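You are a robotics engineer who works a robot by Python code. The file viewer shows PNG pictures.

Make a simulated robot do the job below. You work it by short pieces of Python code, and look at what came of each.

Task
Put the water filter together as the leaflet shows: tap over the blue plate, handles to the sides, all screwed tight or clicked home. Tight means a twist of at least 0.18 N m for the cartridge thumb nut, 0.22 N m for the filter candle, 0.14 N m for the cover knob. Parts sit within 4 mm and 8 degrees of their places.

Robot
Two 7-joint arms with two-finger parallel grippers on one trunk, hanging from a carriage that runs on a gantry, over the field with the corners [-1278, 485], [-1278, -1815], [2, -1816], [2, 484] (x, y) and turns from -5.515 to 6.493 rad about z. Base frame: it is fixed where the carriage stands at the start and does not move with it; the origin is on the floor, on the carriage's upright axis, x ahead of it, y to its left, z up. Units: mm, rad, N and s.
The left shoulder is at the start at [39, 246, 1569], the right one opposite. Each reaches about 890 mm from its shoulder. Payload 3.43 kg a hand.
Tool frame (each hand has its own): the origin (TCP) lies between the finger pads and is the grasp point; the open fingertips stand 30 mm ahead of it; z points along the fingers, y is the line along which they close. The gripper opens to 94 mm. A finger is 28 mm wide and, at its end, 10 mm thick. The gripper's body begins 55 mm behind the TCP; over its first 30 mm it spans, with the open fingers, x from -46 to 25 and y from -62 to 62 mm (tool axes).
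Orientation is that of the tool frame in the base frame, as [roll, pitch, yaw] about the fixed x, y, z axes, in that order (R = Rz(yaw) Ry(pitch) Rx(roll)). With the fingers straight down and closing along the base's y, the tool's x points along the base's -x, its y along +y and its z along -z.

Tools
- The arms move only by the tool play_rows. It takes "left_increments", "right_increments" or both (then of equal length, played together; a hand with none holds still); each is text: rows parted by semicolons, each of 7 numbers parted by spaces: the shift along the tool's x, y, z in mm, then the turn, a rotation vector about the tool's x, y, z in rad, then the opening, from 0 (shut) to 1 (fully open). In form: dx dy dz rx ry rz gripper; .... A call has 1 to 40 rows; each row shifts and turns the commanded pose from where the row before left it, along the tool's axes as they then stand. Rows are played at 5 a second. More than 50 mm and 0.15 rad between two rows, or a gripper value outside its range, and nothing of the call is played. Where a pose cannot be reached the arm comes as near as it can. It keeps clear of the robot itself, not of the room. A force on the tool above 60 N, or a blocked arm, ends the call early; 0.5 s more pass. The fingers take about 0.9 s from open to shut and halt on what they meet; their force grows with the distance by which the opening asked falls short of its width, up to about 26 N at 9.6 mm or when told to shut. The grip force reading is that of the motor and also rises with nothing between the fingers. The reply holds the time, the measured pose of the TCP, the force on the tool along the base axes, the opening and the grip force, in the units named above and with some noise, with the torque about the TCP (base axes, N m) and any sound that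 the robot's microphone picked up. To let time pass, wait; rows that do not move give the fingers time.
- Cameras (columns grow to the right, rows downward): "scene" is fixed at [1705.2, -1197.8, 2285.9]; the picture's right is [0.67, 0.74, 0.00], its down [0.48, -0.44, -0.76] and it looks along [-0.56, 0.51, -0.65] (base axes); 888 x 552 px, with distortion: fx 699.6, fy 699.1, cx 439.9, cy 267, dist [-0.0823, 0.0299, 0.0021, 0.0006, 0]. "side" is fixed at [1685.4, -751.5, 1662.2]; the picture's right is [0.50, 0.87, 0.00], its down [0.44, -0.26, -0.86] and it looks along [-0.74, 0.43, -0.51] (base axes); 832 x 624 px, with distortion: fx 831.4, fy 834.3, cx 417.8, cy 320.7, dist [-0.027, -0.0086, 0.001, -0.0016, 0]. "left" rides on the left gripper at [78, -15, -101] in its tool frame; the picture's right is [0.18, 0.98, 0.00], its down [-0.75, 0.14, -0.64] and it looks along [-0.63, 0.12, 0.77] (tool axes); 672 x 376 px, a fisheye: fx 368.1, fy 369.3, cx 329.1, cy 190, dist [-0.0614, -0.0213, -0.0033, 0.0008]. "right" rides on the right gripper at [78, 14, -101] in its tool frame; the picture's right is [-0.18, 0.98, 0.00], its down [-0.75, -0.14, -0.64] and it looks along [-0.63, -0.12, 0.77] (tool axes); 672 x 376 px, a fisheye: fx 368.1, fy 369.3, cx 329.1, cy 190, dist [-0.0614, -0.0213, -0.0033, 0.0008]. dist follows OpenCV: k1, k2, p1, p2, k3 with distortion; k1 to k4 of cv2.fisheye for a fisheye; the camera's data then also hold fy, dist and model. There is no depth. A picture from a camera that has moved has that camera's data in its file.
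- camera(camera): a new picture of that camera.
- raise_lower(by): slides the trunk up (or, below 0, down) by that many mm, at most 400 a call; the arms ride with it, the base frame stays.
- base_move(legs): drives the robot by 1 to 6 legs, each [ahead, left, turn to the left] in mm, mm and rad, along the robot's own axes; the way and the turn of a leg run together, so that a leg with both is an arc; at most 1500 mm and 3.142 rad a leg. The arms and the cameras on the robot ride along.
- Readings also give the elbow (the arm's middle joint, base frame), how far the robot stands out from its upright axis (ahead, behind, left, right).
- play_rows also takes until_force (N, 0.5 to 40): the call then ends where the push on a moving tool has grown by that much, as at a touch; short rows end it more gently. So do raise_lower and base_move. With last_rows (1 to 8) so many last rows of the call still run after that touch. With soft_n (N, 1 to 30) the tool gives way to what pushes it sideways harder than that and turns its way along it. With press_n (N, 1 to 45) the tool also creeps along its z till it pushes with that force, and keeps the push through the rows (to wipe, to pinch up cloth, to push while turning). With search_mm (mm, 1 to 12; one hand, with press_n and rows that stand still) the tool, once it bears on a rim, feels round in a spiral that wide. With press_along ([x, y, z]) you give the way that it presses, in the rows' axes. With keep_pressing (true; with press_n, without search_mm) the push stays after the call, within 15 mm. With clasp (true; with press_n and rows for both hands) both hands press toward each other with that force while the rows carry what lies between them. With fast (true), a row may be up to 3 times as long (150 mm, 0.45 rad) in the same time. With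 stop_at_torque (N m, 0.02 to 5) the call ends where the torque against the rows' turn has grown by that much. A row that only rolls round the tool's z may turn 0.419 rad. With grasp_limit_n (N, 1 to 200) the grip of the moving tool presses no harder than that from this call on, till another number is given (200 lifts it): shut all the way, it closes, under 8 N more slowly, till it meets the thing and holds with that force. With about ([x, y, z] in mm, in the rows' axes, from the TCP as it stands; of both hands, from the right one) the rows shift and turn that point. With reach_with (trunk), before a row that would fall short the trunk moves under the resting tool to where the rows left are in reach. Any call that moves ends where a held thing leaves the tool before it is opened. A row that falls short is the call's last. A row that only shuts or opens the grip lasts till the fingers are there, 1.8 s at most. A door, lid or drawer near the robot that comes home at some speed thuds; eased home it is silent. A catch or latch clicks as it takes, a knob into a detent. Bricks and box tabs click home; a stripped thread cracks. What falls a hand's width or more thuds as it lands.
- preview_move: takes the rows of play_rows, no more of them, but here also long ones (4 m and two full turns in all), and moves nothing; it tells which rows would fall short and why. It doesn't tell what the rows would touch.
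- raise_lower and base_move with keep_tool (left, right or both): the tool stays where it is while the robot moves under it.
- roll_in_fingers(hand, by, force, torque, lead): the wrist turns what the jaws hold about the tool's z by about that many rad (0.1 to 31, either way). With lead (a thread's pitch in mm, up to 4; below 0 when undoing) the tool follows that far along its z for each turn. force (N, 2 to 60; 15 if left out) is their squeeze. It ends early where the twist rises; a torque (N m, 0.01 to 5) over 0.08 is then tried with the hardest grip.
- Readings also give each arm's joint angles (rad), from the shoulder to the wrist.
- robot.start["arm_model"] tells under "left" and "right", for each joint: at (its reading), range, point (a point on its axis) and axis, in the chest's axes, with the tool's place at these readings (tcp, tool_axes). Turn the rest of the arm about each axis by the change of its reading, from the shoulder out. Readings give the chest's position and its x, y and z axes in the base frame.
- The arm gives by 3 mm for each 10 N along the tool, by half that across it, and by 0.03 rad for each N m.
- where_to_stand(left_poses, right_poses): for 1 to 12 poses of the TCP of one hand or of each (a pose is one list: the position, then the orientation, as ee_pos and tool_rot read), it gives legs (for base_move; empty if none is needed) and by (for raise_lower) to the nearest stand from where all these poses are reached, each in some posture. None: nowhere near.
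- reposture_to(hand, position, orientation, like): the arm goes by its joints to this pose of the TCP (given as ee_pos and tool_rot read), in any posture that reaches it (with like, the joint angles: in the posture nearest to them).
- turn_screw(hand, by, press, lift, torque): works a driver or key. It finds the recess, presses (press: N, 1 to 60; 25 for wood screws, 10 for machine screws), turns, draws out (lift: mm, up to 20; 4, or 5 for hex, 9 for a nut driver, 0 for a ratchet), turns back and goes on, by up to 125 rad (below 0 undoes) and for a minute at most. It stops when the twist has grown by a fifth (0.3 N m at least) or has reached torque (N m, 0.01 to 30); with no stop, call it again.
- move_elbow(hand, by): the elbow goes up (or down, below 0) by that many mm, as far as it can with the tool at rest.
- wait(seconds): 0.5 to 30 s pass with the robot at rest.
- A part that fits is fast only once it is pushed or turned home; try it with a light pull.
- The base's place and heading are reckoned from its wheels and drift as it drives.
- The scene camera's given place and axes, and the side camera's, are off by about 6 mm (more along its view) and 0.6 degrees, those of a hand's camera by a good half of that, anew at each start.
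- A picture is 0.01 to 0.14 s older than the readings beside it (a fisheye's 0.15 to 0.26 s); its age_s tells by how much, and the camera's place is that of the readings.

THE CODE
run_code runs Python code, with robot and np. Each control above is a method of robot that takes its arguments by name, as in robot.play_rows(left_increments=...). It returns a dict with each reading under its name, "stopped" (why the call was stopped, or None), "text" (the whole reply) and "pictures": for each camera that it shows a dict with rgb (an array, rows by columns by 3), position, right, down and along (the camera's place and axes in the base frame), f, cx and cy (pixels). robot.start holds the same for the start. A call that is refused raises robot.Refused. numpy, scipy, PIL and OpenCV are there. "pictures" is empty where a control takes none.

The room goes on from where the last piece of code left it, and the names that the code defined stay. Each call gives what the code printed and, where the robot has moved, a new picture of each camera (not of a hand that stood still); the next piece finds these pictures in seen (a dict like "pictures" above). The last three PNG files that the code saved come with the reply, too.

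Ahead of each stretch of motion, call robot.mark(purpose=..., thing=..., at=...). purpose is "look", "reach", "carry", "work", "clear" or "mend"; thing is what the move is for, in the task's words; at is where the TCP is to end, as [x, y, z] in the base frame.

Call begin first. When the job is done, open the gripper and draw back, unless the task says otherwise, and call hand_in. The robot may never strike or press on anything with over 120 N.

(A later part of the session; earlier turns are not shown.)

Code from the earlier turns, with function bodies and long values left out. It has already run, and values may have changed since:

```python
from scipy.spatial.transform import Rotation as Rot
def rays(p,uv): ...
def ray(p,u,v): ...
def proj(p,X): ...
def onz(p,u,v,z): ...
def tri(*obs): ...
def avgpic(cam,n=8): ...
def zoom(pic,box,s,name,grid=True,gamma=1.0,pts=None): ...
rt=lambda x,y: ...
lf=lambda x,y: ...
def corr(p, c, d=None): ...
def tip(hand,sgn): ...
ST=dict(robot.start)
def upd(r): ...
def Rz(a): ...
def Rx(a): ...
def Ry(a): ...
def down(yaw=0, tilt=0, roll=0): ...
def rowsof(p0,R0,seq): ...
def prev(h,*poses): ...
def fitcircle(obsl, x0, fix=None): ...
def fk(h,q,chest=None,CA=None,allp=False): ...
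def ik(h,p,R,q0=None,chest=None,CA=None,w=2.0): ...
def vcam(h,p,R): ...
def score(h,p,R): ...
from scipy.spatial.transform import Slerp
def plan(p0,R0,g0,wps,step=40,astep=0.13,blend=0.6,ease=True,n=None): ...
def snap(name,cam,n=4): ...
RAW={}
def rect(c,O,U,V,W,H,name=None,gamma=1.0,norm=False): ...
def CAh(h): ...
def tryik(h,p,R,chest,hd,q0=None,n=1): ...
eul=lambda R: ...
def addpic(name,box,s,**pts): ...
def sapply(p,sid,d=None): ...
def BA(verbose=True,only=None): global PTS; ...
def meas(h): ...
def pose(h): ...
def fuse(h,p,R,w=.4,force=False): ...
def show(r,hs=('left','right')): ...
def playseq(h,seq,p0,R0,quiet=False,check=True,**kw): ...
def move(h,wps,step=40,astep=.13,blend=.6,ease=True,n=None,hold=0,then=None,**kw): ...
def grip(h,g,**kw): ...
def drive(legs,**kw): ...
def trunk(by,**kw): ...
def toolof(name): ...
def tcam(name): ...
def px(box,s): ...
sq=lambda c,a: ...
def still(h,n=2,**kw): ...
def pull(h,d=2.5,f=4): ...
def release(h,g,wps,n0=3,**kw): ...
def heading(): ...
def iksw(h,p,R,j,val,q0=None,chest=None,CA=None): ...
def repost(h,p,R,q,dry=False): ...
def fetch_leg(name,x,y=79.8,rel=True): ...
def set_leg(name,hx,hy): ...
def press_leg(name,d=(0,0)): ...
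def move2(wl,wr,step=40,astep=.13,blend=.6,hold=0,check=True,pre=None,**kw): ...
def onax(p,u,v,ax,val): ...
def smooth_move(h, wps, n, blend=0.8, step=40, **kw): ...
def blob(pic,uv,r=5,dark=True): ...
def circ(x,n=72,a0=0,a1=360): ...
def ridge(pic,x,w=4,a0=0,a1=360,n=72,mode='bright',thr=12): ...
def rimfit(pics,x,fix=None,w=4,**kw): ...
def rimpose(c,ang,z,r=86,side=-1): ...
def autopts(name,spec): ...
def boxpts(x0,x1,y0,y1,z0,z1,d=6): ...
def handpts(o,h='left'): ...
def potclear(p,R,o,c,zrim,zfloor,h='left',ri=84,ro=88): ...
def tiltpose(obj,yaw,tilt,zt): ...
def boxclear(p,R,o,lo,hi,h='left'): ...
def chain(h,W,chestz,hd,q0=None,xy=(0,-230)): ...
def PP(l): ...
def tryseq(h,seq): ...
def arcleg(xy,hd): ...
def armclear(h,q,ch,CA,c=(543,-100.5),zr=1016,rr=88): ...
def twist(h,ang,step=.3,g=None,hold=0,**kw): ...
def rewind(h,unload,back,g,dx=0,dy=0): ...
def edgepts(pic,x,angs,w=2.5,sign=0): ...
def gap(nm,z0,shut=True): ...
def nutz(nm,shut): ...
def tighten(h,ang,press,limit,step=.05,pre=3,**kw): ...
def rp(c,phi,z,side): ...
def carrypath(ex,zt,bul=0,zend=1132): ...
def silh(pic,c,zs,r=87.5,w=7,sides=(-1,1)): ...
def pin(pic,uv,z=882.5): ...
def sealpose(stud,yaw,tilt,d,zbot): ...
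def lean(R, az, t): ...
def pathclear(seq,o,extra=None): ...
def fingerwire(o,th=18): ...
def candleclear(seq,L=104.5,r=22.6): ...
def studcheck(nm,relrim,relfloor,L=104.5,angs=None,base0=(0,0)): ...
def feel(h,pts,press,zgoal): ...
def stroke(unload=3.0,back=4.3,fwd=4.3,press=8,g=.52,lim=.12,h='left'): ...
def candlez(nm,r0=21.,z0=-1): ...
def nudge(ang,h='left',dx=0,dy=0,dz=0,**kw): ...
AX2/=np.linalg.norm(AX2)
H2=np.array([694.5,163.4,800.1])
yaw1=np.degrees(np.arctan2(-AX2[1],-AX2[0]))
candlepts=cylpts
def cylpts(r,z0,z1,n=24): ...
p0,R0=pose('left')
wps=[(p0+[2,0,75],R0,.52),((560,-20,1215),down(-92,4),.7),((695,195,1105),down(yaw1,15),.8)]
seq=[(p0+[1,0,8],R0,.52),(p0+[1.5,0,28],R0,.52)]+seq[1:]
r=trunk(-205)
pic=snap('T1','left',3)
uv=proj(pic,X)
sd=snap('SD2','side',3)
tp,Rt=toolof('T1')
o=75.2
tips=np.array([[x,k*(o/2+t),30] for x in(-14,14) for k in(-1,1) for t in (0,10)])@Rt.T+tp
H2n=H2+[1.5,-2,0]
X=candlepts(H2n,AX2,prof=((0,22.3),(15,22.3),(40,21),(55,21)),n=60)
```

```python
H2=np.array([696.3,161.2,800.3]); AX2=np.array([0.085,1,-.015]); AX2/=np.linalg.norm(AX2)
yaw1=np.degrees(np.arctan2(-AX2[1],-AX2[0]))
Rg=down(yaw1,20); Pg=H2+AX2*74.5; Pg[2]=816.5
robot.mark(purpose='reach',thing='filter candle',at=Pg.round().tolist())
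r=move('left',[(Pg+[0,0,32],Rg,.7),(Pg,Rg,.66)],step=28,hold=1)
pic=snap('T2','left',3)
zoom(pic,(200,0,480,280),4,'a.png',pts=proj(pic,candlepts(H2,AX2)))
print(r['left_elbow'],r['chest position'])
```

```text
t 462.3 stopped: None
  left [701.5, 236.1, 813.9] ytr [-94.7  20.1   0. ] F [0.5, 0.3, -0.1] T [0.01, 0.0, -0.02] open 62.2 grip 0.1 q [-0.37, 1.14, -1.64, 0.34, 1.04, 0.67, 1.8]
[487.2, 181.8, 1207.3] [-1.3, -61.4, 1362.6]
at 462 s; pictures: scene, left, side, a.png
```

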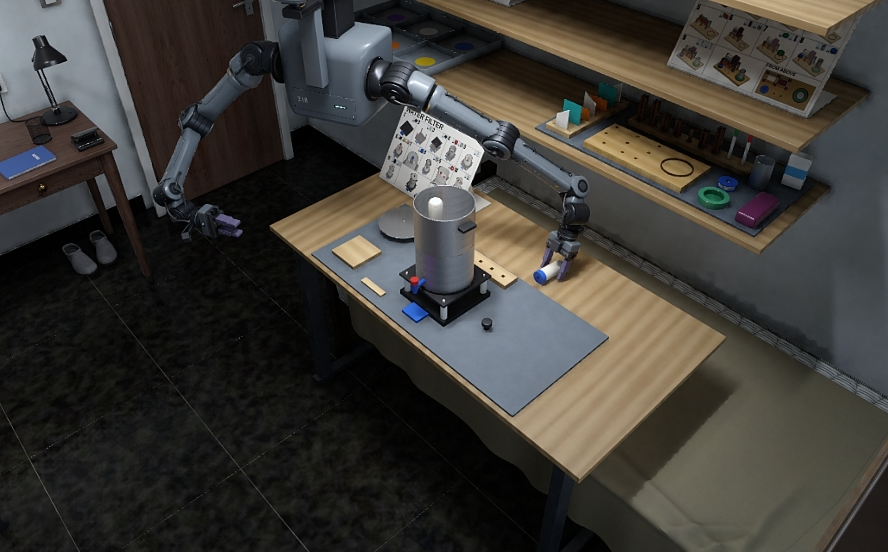

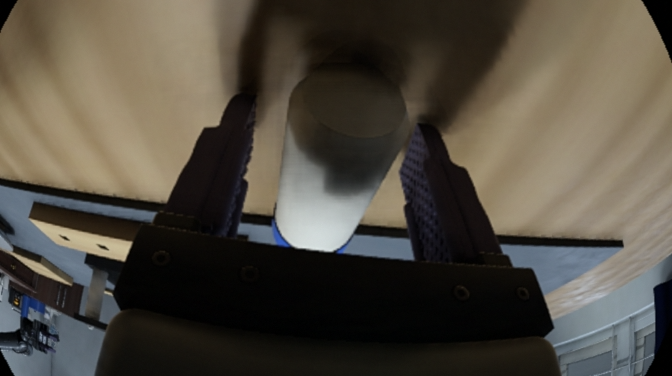

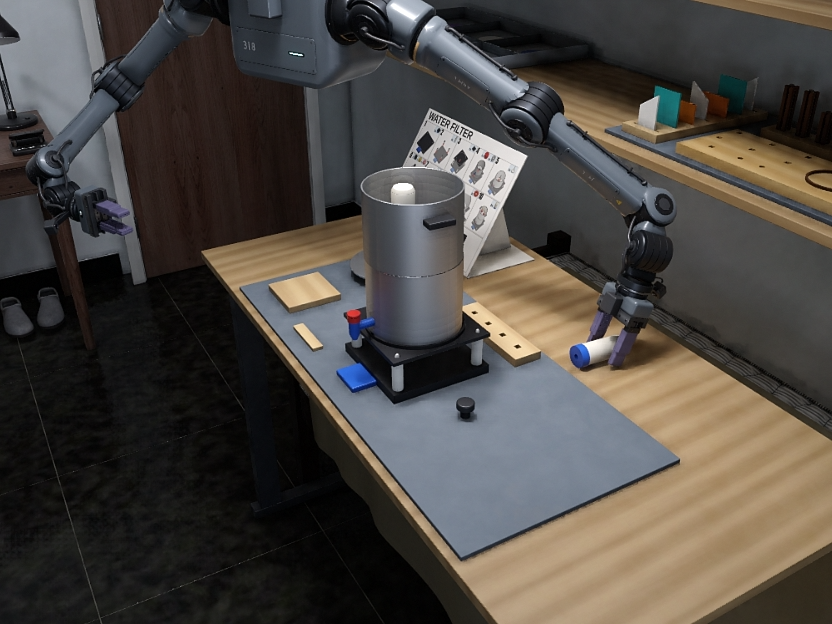

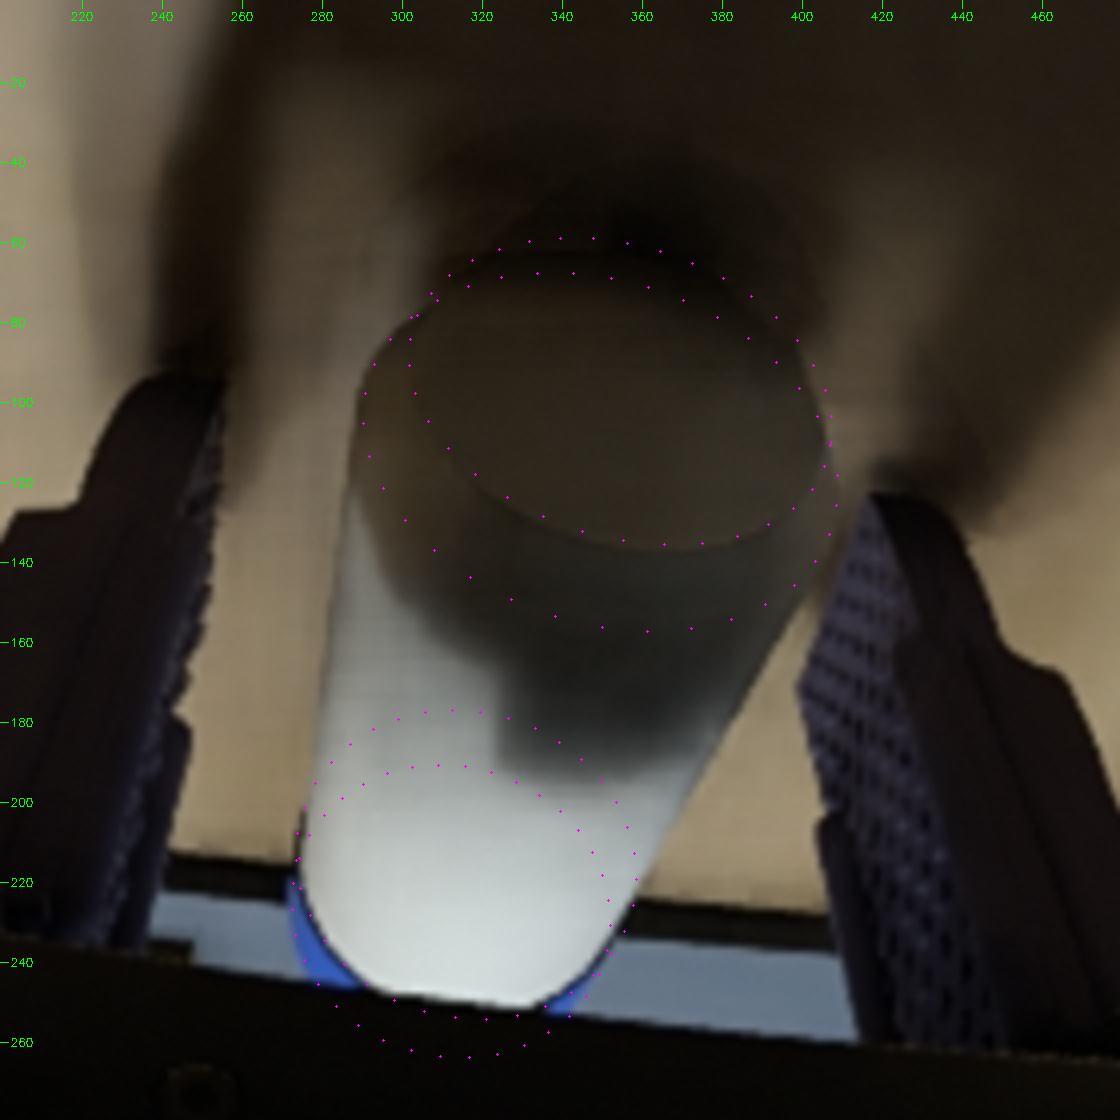

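```python
r=grip('left',0)
pic=snap('T3','left',3)
p0,R0=pose('left')
tp,Rt=toolof('T3')
Bt=Rt.T@(H2-tp); At=Rt.T@AX2; Bt[1]=0; At[1]=0; At/=np.linalg.norm(At)
print(Bt,At)
T=tcam('T3'); Xt=candlepts(Bt,At)
zoom(T,(200,0,480,280),4,'a.png',pts=proj(T,Xt),gamma=.6)
th=np.degrees(np.arctan2(-At[2],At[0])); print('angle',th)
y2=-150; Rs=down(y2,-(90-th)); print(Rs@At)
ZT=778.0; BS=np.array([700,222,ZT+4.])
Ps=BS-Rs@Bt; print(Ps)
sl=Slerp([0,1],Rot.from_matrix([R0,Rs]))
wps=[(p0+[0,0,22],sl([.04]).as_matrix()[0],0),(p0+[0,-6,62],sl([.3]).as_matrix()[0],0),(Ps+[6,4,26],sl([.75]).as_matrix()[0],0),(Ps+[0,0,5],Rs,0)]
seq=plan(p0,R0,0,wps,step=30,astep=.13)
for s in seq: print(s[0],'lowest',(candlepts(Bt,At)@s[1].T+s[0])[:,2].min().round(1), min(boxclear(s[0],s[1],42,[0,-400,700],[1400,500,ZT]).values()))
print(tryseq('left',seq))
```

```text
t 463.3 stopped: None
  left [701.5, 236.1, 814.0] ytr [-94.7  20.1   0. ] F [0.1, 0.6, 0.1] T [0.03, 0.01, -0.03] open 43.0 grip 26.0 q [-0.38, 1.14, -1.64, 0.34, 1.04, 0.67, 1.79]
  > left_mean force: [0.02, 0.08, 0.14]
  > right_mean force: [0.03, -0.23, 0.09]
[-65.8   0.   39.4] [ 0.9  0.  -0.3]
angle 19.145521823498203
[-0. -0.  1.]
[686.5 214.2 857.1]
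[701.9 235.8 829.5] lowest 789.4 18.0
[701.9 234.6 845.2] lowest 798.2 33.0
[701.9 233.  855.9] lowest 801.8 43.4
[701.9 231.4 866.5] lowest 806.0 54.3
[701.6 229.8 875.3] lowest 808.9 61.1
[700.4 228.  877.9] lowest 806.4 62.2
[699.  226.2 878.8] lowest 803.0 62.3
[697.5 224.4 879.8] lowest 800.5 63.0
[696.1 222.6 880.7] lowest 799.0 64.4
[694.6 220.9 881.7] lowest 798.4 66.4
[693.2 219.1 882.5] lowest 798.8 68.9
[691.6 217.6 880. ] lowest 796.8 68.7
[690.  216.5 874.3] lowest 792.7 65.8
[688.3 215.4 868.5] lowest 789.4 63.3
[687.1 214.6 864.1] lowest 787.6 61.7
[686.5 214.2 862.1] lowest 787.0 58.7
every row is in reach
at 463 s; pictures: scene, left, side, a.png
```

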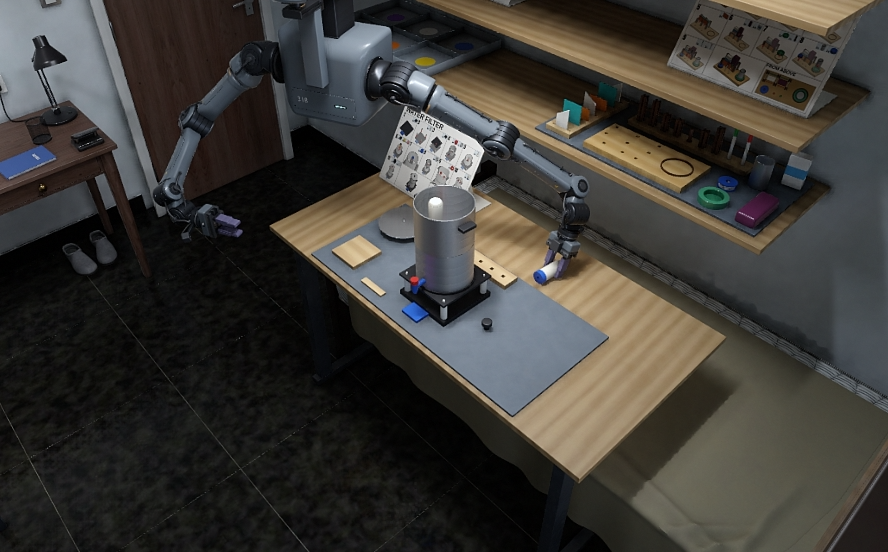

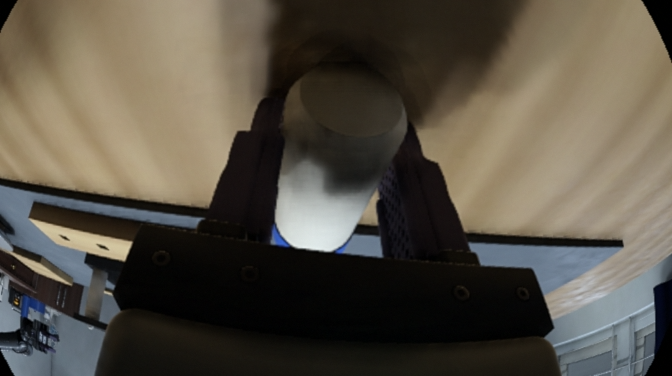

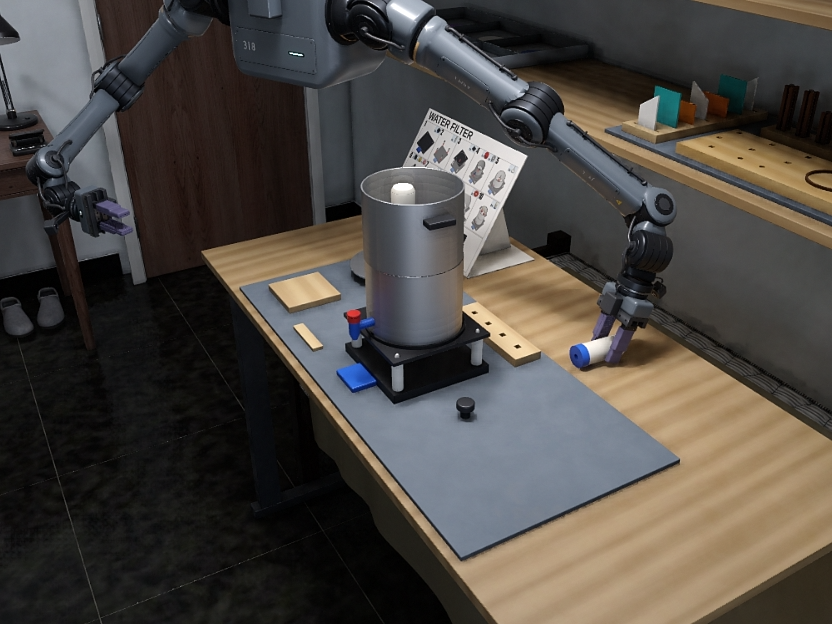

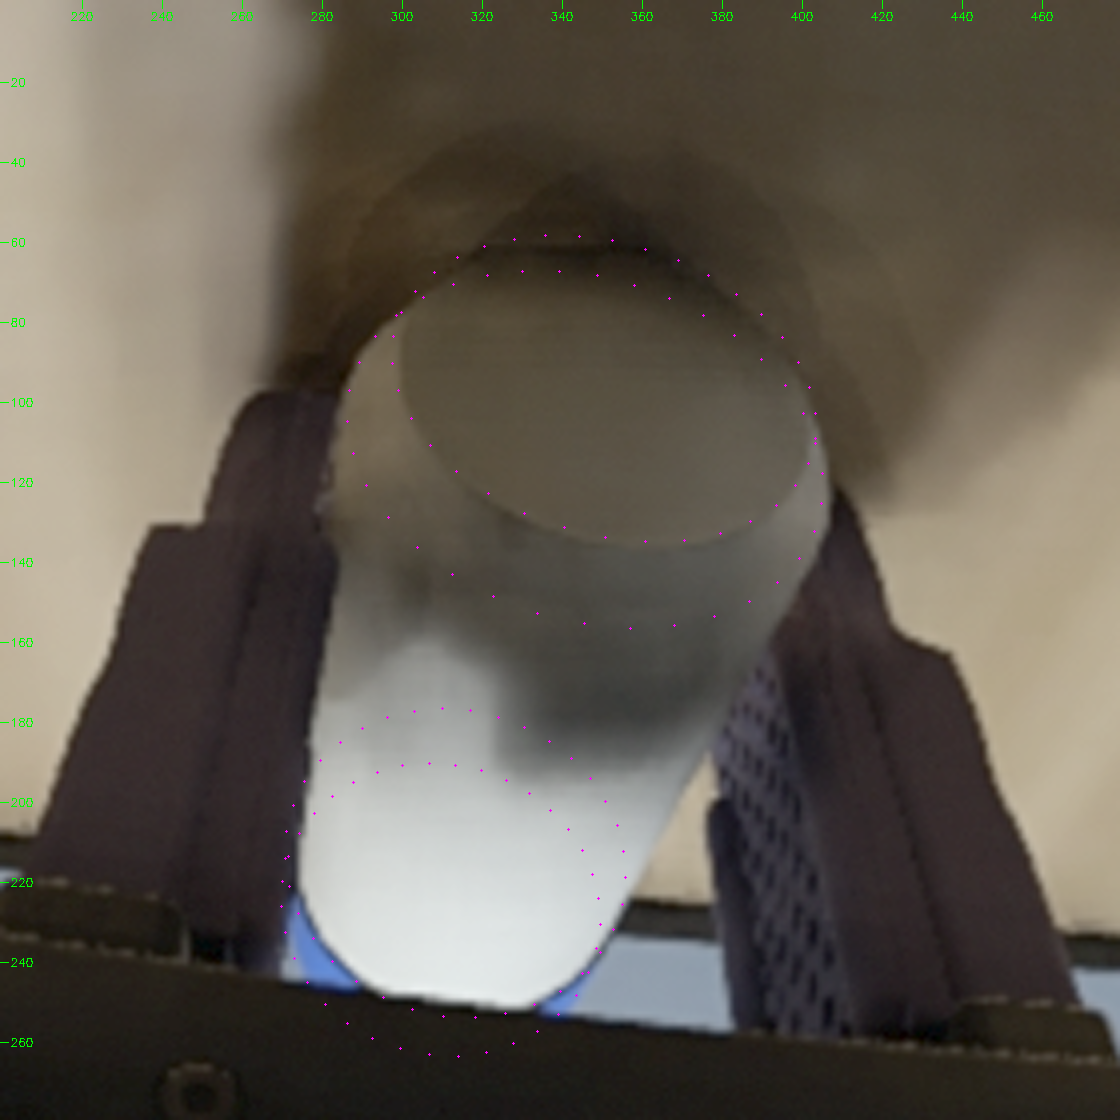

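```python
robot.mark(purpose='carry',thing='filter candle',at=(Ps-[0,0,4]).round().tolist())
r=playseq('left',seq,p0,R0)
print(r['left_elbow'])
pic=snap('T4','left',3); T=tcam('T4'); tp,Rt=toolof('T4')
zoom(T,(200,0,480,280),4,'a.png',pts=proj(T,Xt),gamma=.7)
sd=snap('SD3','side',3); Xw=Xt@Rt.T+tp; uv=proj(sd,Xw); u0,v0=uv.mean(0).astype(int)
zoom(sd,(u0-50,v0-45,u0+45,v0+45),10,'b.png',pts=uv); print(Rt@At,tp+Rt@Bt)
```

```text
t 467.8 stopped: None
  left [685.7, 213.2, 862.0] ytr [-150.1  -70.9    0. ] F [0.7, 0.3, -1.5] T [-0.01, 0.0, -0.01] open 41.5 grip 22.5 q [-0.32, 1.41, -1.12, 1.55, -0.36, -1.36, 0.24]
[538.1, 149.0, 1280.5]
[0. 0. 1.] [701.4 219.7 785.4]
at 468 s; pictures: scene, left, side, a.png, b.png
```

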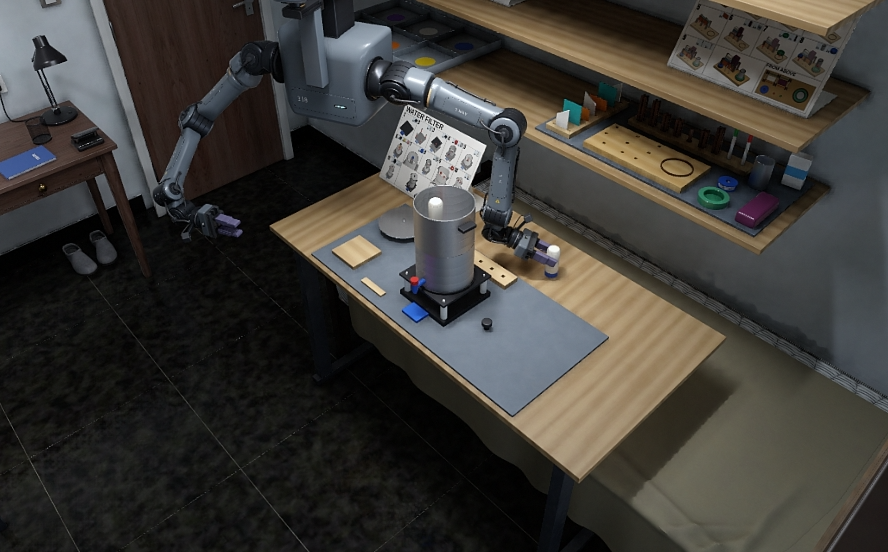

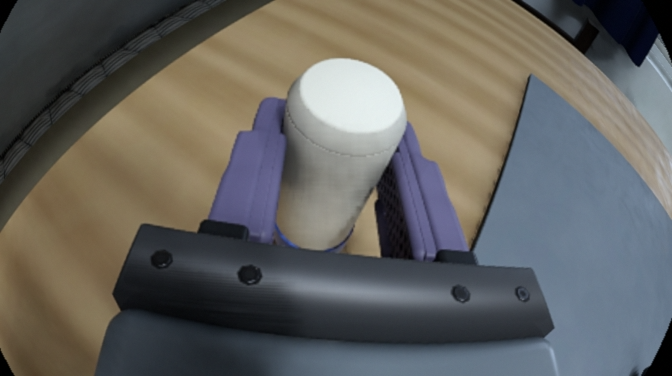

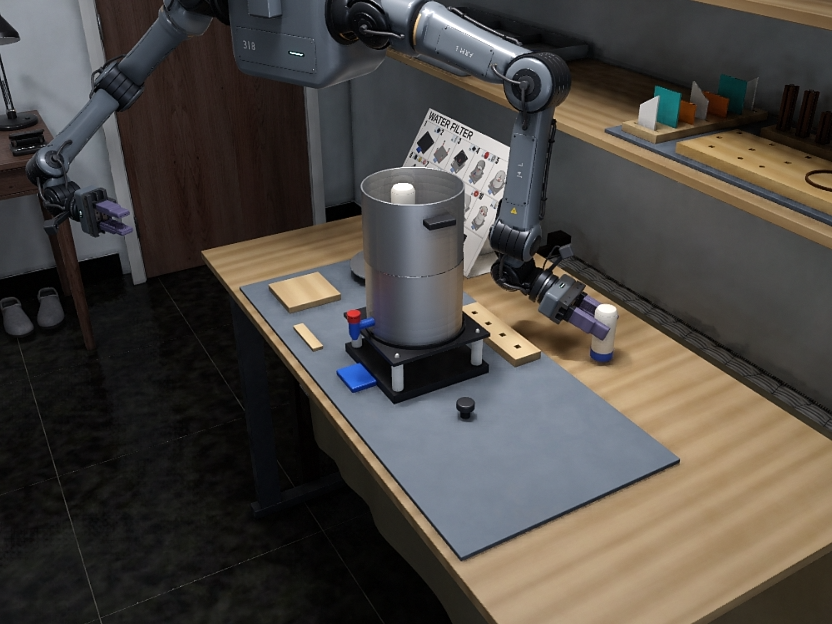

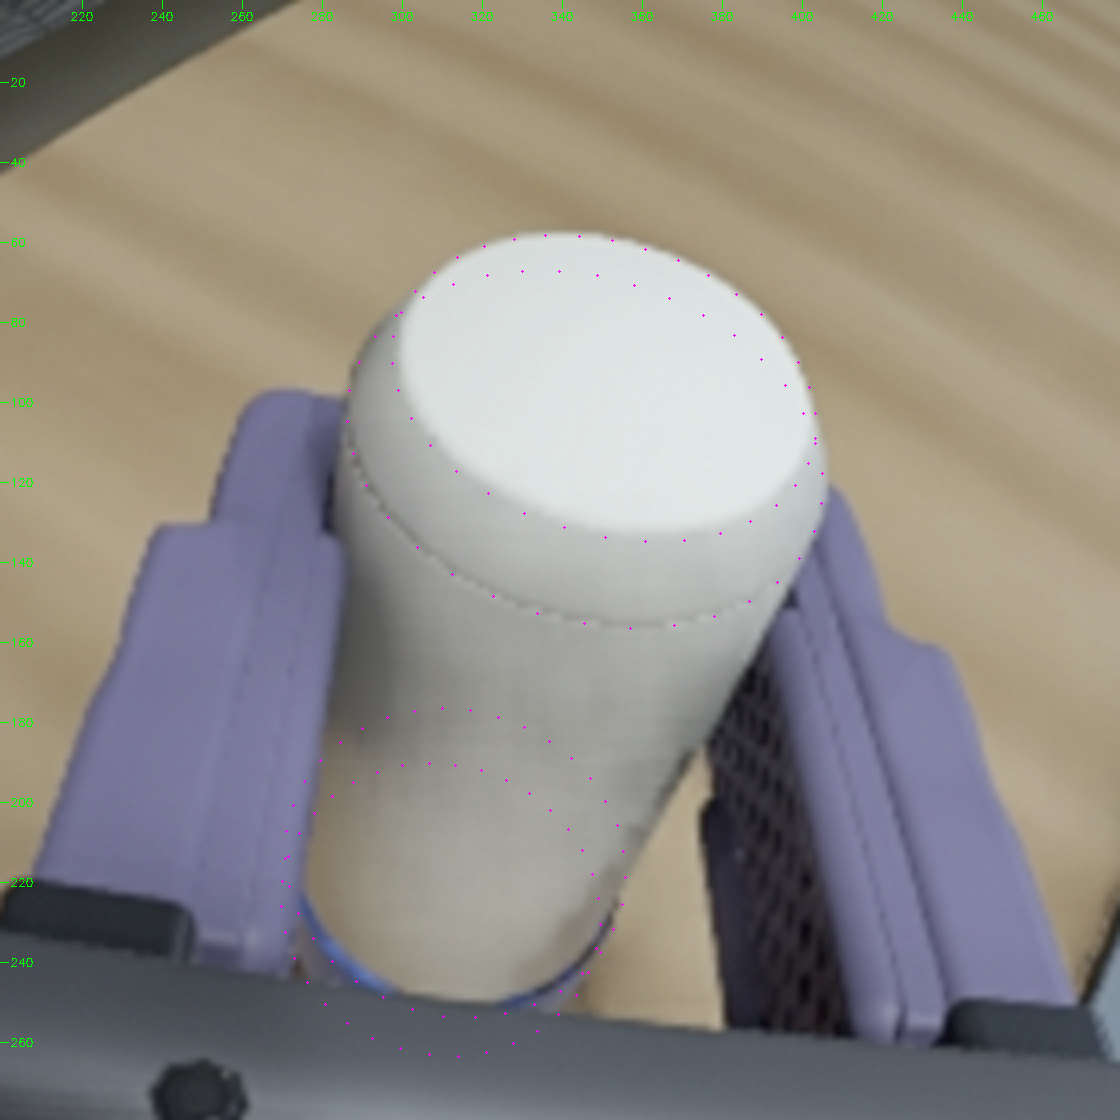

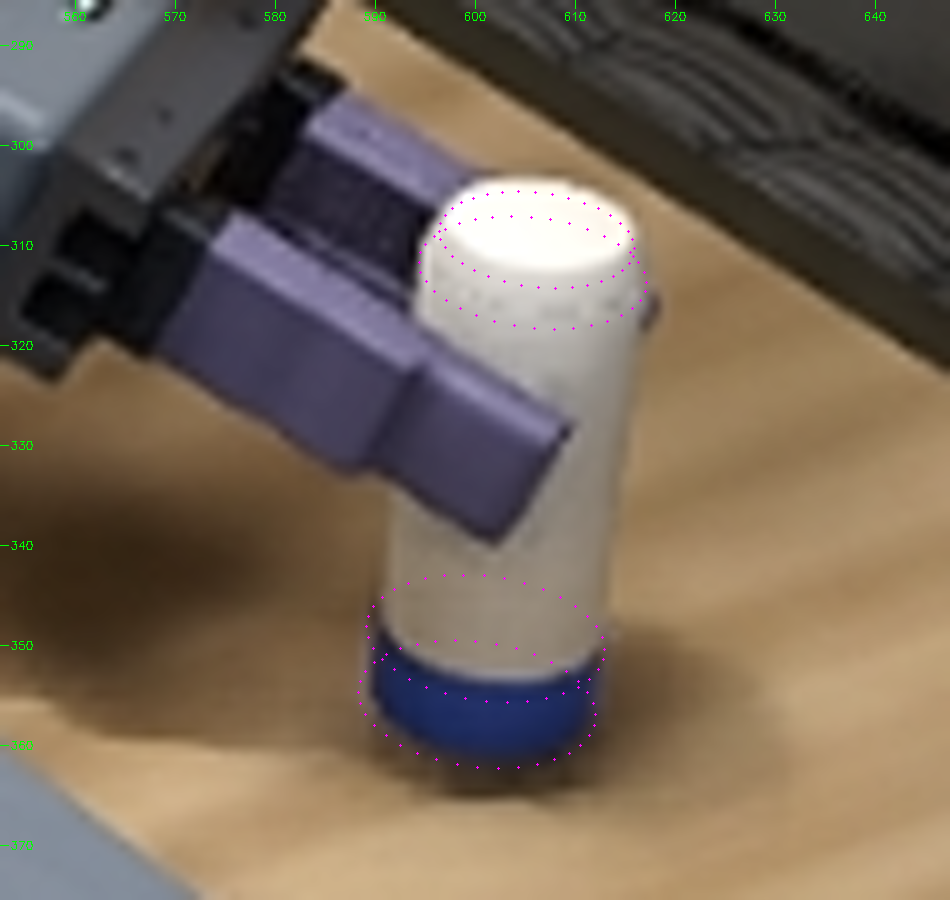

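```python
p0,R0=pose('left')
r=move('left',[(p0-[0,0,14],R0)],n=8,ease=False,until_force=2.5)
```

```text
t 469.6 stopped: stopped in row 6 (left hand): the force on the tool changed by as much as was asked; the commanded pose now lies on the row's line, as far along as the tool got
  left [687.6, 213.6, 853.4] ytr [-150.   -70.8    0. ] F [-0.5, -0.2, -0.3] T [-0.02, 0.03, -0.02] open 41.5 grip 23.1 q [-0.3, 1.39, -1.14, 1.52, -0.32, -1.36, 0.2]
at 470 s; pictures: scene, left, side
```

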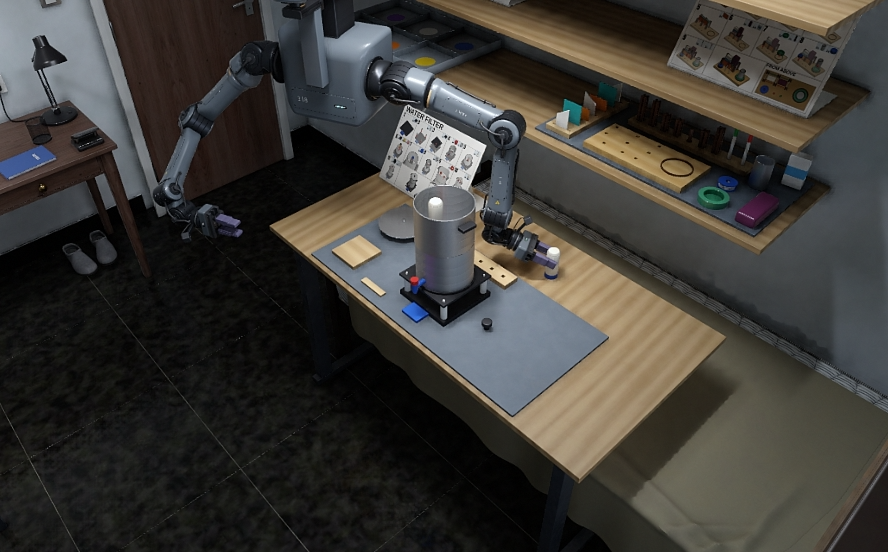

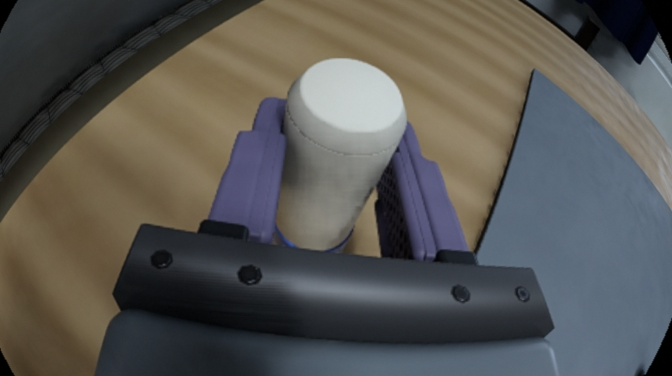

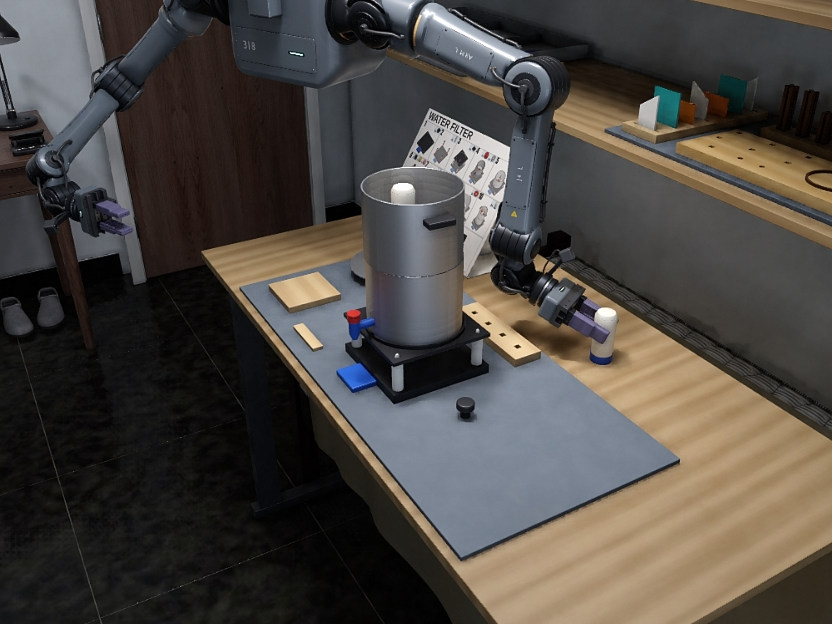

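```python
p0,R0=pose('left')
B=p0+R0@Bt; print('base',B)
Ptop=B+[0,0,103.5]
robot.mark(purpose='reach',thing='filter candle',at=Ptop.round().tolist())
seq=[(p0,R0,.68)]
n=12; w=np.ones(n); w[0]=.6; w[-1]=.4; w[-2]=.8; u=np.cumsum(w)/w.sum()
k0=R0.T@(B+[0,0,69]-p0); print(k0)
for t in u:
    Rk=down(-150+30*t,-70.85*(1-t))
    c=B+[0,0,69+(103.5-k0[2]-69)*t]
    seq.append((c-Rk@(k0*[1-t,0,1]),Rk,.68))
for s in seq: print(s[0])
r=playseq('left',seq+[seq[-1]],p0,R0)
pic=snap('T5','left',3); T=tcam('T5'); tp,Rt=toolof('T5')
b=[0,0,103.2,22.6]
for w_ in (4,2,1.5): b,eb=fitcircle([(T,edgepts(T,b,np.r_[np.arange(-75,-34,5),np.arange(35,76,5)],w_))],b,fix={2:103.2,3:22.6})
print('base in tool',b,eb)
zoom(T,(240,10,440,240),5,'a.png',pts=proj(T,candlepts(np.array([0,0,103.2]),[0,0,-1.])),gamma=.7)
```

```text
base [701.  221.3 778.3]
[-0.7  0.  16.6]
[687.6 213.6 853.4]
[688.2 213.4 855.4]
[689.3 213.3 858.7]
[690.6 213.4 861.8]
[691.9 213.7 864.9]
[693.3 214.1 867.8]
[694.7 214.8 870.5]
[696.1 215.7 873.1]
[697.4 216.8 875.5]
[698.7 218.1 877.7]
[699.8 219.5 879.7]
[700.6 220.7 881.1]
[701.  221.3 881.8]
t 473.3 stopped: None
  left [700.1, 221.9, 883.8] ytr [-120.1    0.3   -0. ] F [-0.2, -0.5, 0.5] T [-0.01, -0.03, -0.03] open 63.5 grip 0.1 q [-0.37, 1.75, -1.36, 1.34, 0.18, 0.4, 0.73]
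base in tool [ -1.9   0.6 103.2  22.6] 0.5531124038473292
at 473 s; pictures: scene, left, side, a.png
```

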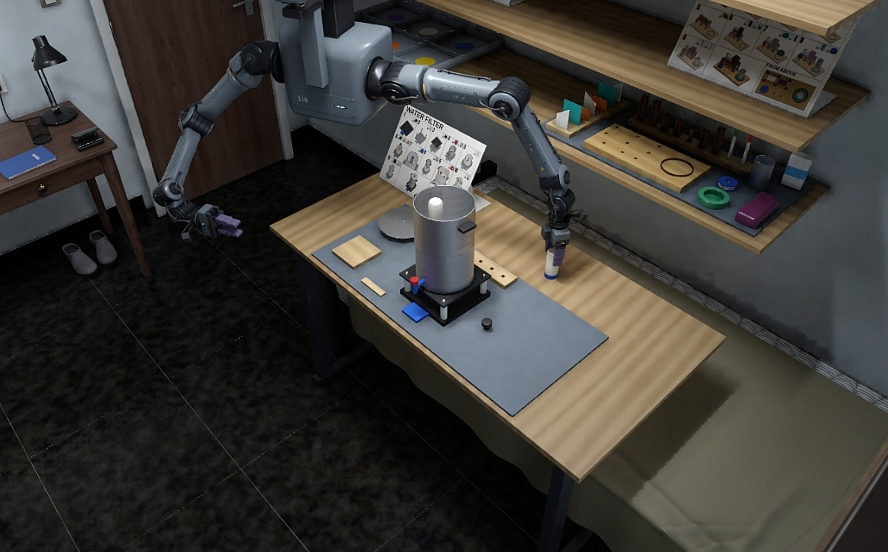

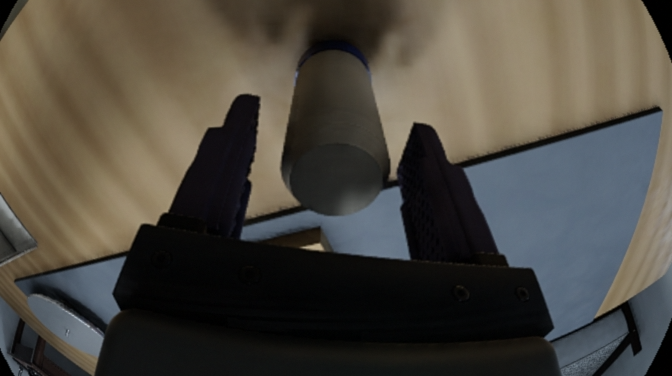

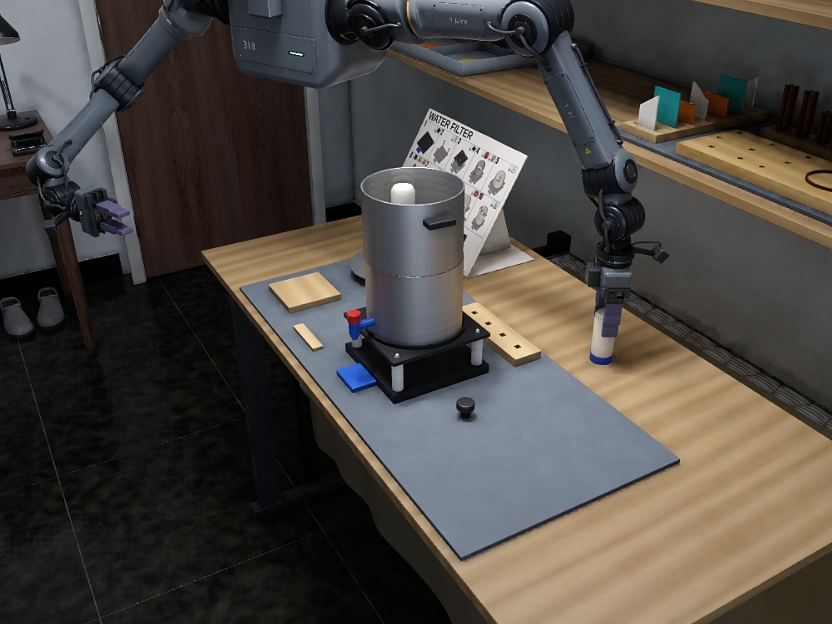

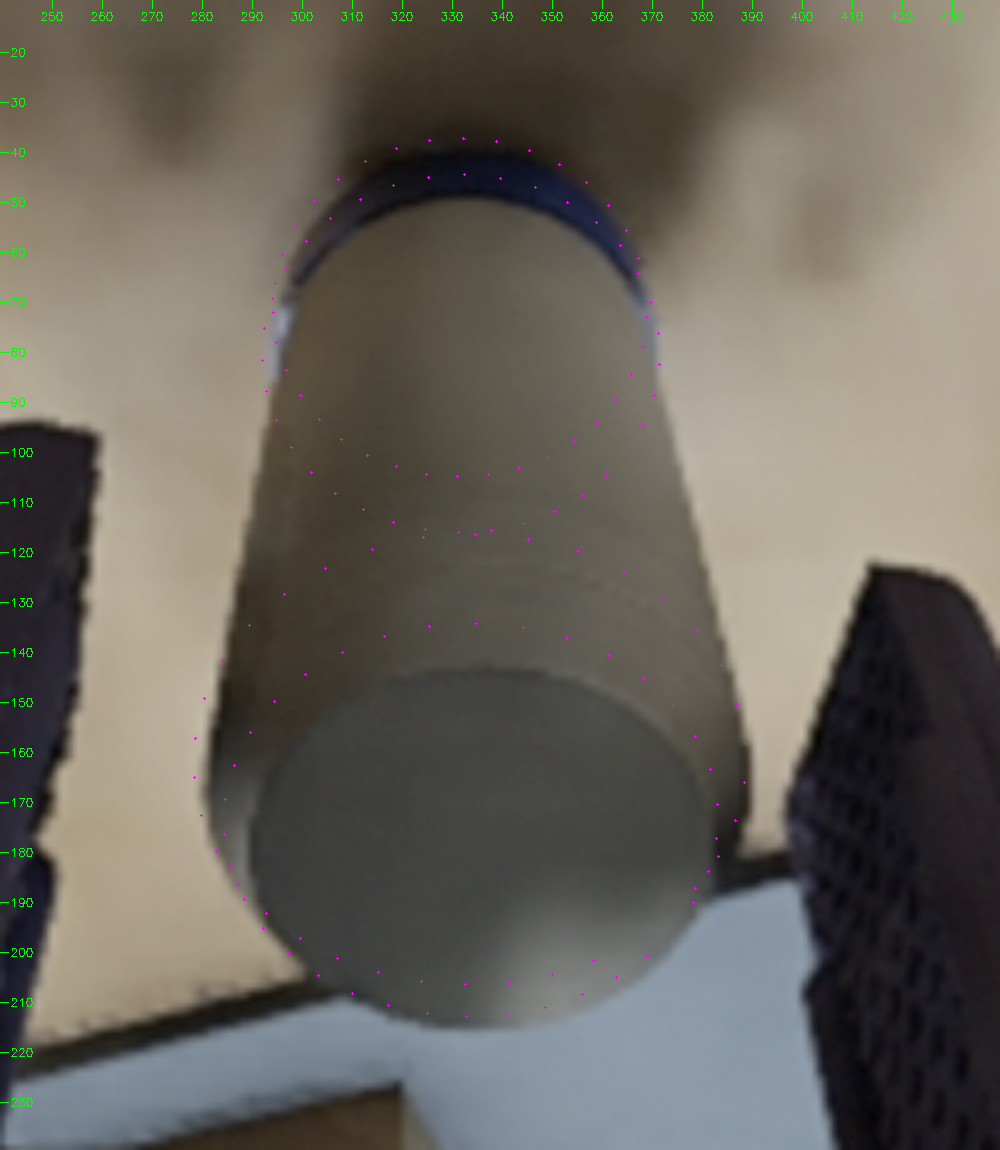

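```python
p0,R0=pose('left')
Rv=down(-120,0); p1=p0+R0@[-1.7,.5,0]
r=playseq('left',[(p1,Rv,.55),(p1,Rv,0)],p0,R0,check=False)
pic=snap('T6','left',3); T=tcam('T6'); tp,Rt=toolof('T6')
b=[0,0,103.2,22.6]
for w_ in (2,1.5): b,eb=fitcircle([(T,edgepts(T,b,np.r_[np.arange(-75,-34,5),np.arange(35,76,5)],w_))],b,fix={2:103.2,3:22.6})
print('base in tool',b,eb)
a=np.hstack([RAW['S0']['rgb'][20:230,270:400],RAW['T6']['rgb'][20:230,270:400]])
zoom(a,(0,0,260,210),4.5,'a.png',gamma=.7)
q0=np.array(ST['left_joint angles'])
for cz in (1570,1600):
    print(cz)
    chain('left',[((700,220,883+cz-1363),Rv),((680,130,1230),down(-100,0)),((640,20,1275),down(-70,0)),((590,-80,1275),down(-40,0)),((581,-102,1200),down(-30,0)),((581,-102,1130),down(-30,0))],cz,-65.7,q0,xy=(0,-61))
```

```text
t 474.6 stopped: None
  left [700.9, 220.8, 882.4] ytr [-120.1   -0.2    0.1] F [-0.1, 0.6, -0.9] T [0.04, 0.04, -0.05] open 41.0 grip 26.1 q [-0.37, 1.76, -1.35, 1.35, 0.16, 0.39, 0.73]
base in tool [ -1.3  -0.3 103.2  22.6] 0.3524848342585536
1570
    [ 700.  220. 1090.] [-0.29, 1.76, -1.4, 1.35, 0.13, 0.39, 0.7] 0.0 [ 555.4  130.1 1599.5]
    [ 680.  130. 1230.] [-0.0, 2.18, -1.36, 1.81, -0.18, 0.38, 1.03] 0.0 [ 512.2  118.6 1740.1]
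    [ 640.   20. 1275.] [0.4, 2.18, -1.14, 2.04, -0.76, 0.24, 1.6] 0.0 [ 486.   174.9 1732.4]
    [ 590.  -80. 1275.] [0.36, 2.0, -0.82, 2.16, -1.0, 0.11, 2.39] 0.0 [ 520.6  154.6 1691.6]
    [ 581. -102. 1200.] [0.31, 1.77, -0.84, 2.07, -1.01, -0.07, 2.56] 0.0 [ 550.1  136.8 1619.4]
    [ 581. -102. 1130.] [0.27, 1.62, -0.93, 1.94, -0.94, -0.17, 2.47] 0.0 [ 558.7  125.2 1567.6]
1600
    [ 700.  220. 1120.] [-0.29, 1.76, -1.4, 1.35, 0.13, 0.39, 0.7] 0.0 [ 555.4  130.1 1629.5]
    [ 680.  130. 1230.] [-0.08, 2.11, -1.34, 1.77, -0.13, 0.34, 1.05] 0.0 [ 527.3  112.6 1747.8]
    [ 640.   20. 1275.] [0.27, 2.14, -1.14, 2.01, -0.64, 0.21, 1.63] 0.0 [ 502.   154.9 1757.4]
    [ 590.  -80. 1275.] [0.32, 1.95, -0.85, 2.13, -0.96, 0.05, 2.38] 0.0 [ 530.9  148.6 1703.3]
    [ 581. -102. 1200.] [0.31, 1.71, -0.9, 2.01, -0.99, -0.12, 2.52] 0.0 [ 554.7  132.6 1626.5]
    [ 581. -102. 1130.] [0.25, 1.56, -0.94, 1.87, -0.9, -0.2, 2.43] 0.0 [ 559.7  120.  1574.8]
at 475 s; pictures: scene, left, side, a.png
```

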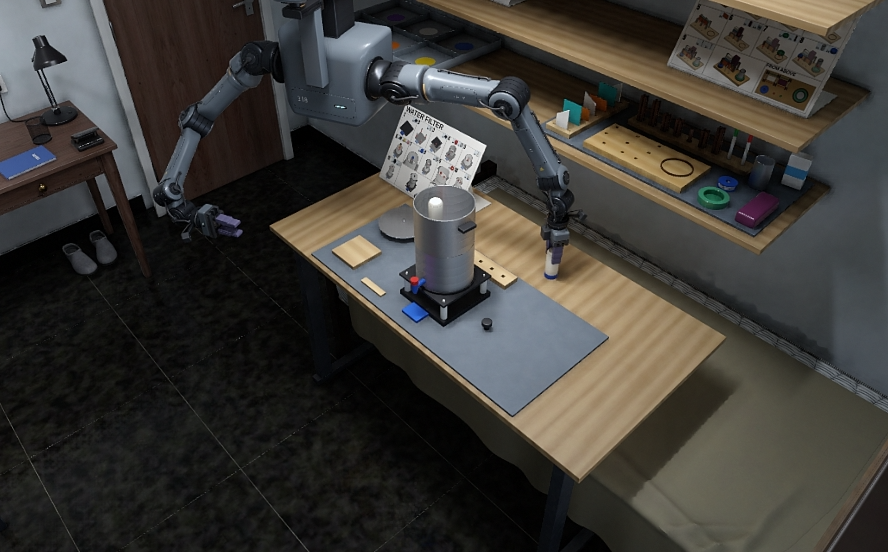

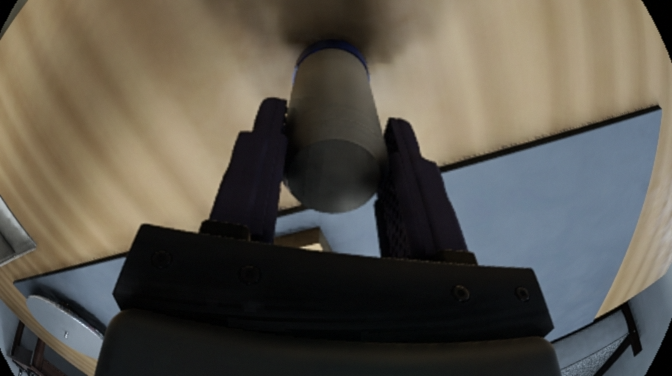

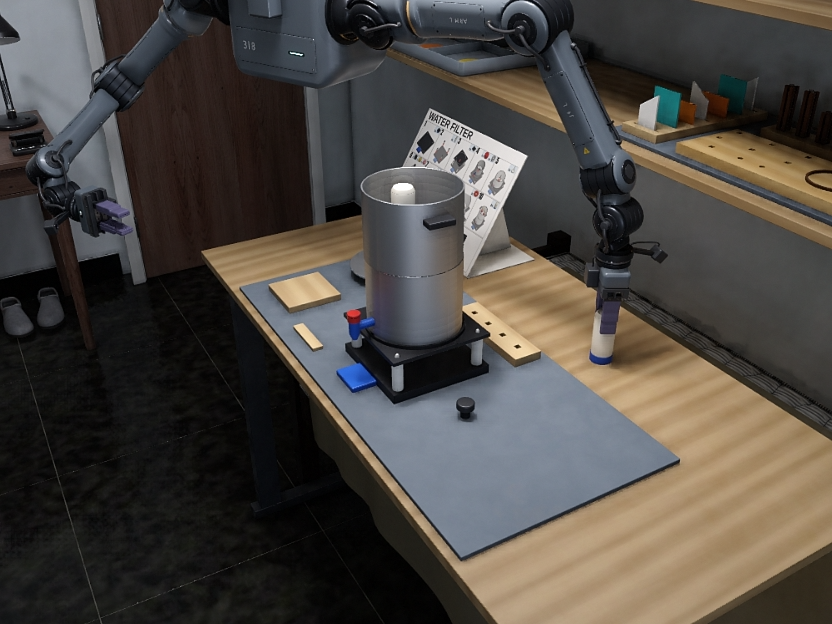

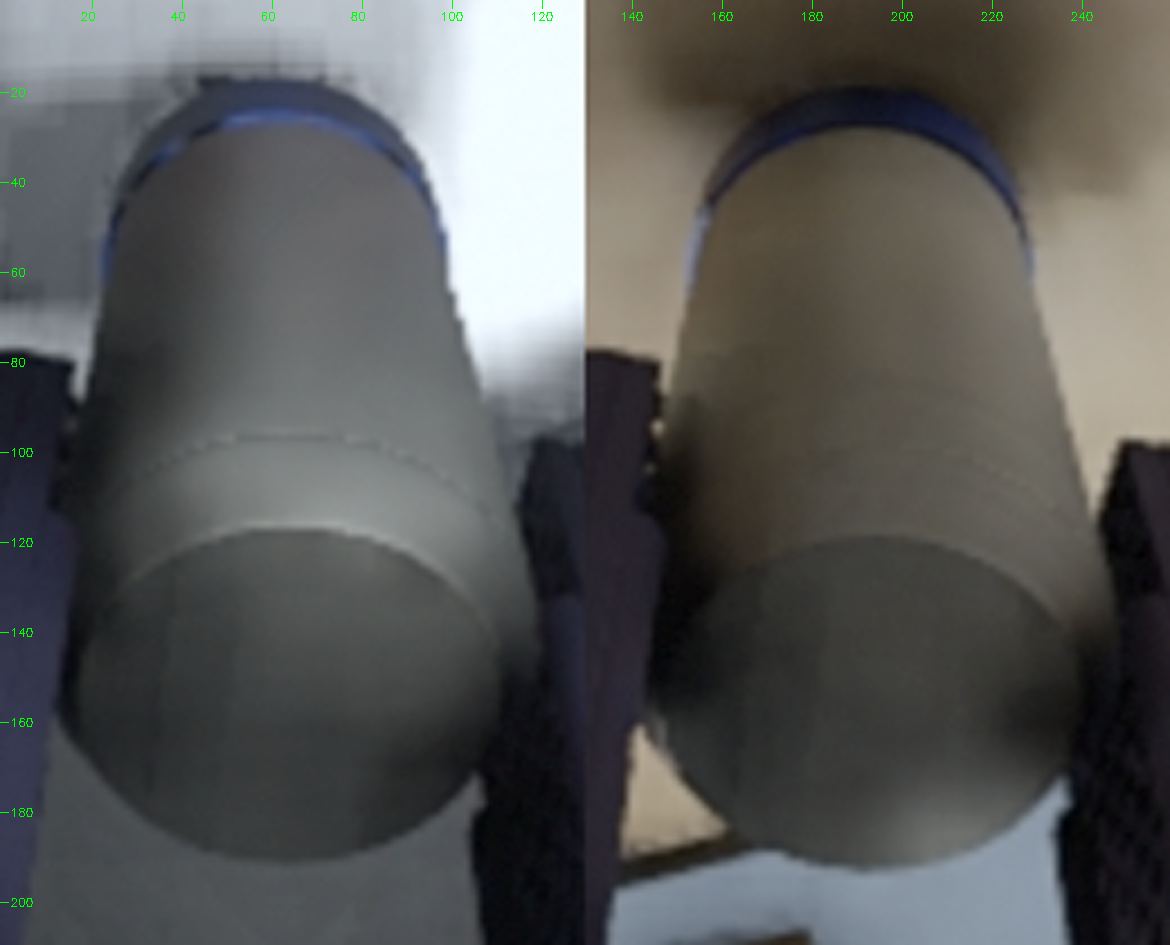

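```python
robot.mark(purpose='carry',thing='filter candle',at=[581,-103,1132])
r=trunk(232)
p0,R0=pose('left')
RI=down(-30,0)
wps=[((680,130,1235),down(-95,0),0),((635,10,1285),down(-62,0),0),((583,-103,1272),RI,0)]
seq=plan(p0,R0,0,wps,step=42,astep=.14,blend=.8)
print(candleclear([(p0,R0,0)]+seq,L=103.2),pathclear([(p0,R0,0)]+seq,42))
print(tryseq('left',seq))
if candleclear([(p0,R0,0)]+seq,L=103.2)>15: r=playseq('left',seq+[seq[-1]],p0,R0)
pic=snap('U1','left',4)
zoom(pic,(150,0,520,200),3,'a.png',gamma=.8)
```

```text
t 478.0 stopped: None
  left [699.2, 220.2, 1115.6] ytr [-120.1   -0.2    0.3] F [0.0, -0.3, -1.5] T [-0.02, 0.02, -0.03] open 41.0 grip 26.8 q [-0.38, 1.76, -1.35, 1.35, 0.17, 0.39, 0.73]
  right [-9.3, -504.7, 1194.1] ytr [114.1  -0.1 -89.7] F [0.1, 0.2, 0.2] T [-0.01, 0.01, 0.01] open 27.8 grip 0.0 q [0.32, 0.83, -0.7, 1.38, -1.06, 0.93, -1.5]
[-0.6, -61.2, 1594.3]
27.681555024837692 {'tips': (98.6, 13), 'fing': (127.7, 14), 'body': (182.5, 14), 'box': (182.5, 14), 'wrist': (232.7, 14), 'cam': (219.7, 14), 'handle': (111.7, 13)}
every row is in reach
t 481.1 stopped: None
  left [586.3, -103.7, 1274.2] ytr [-29.8  -0.3  -0. ] F [0.2, -0.1, -0.9] T [0.05, 0.01, -0.01] open 41.0 grip 25.8 q [-0.22, 2.2, -0.58, 2.15, -0.58, 0.15, 2.73]
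at 481 s; pictures: scene, right, left, side, a.png
```

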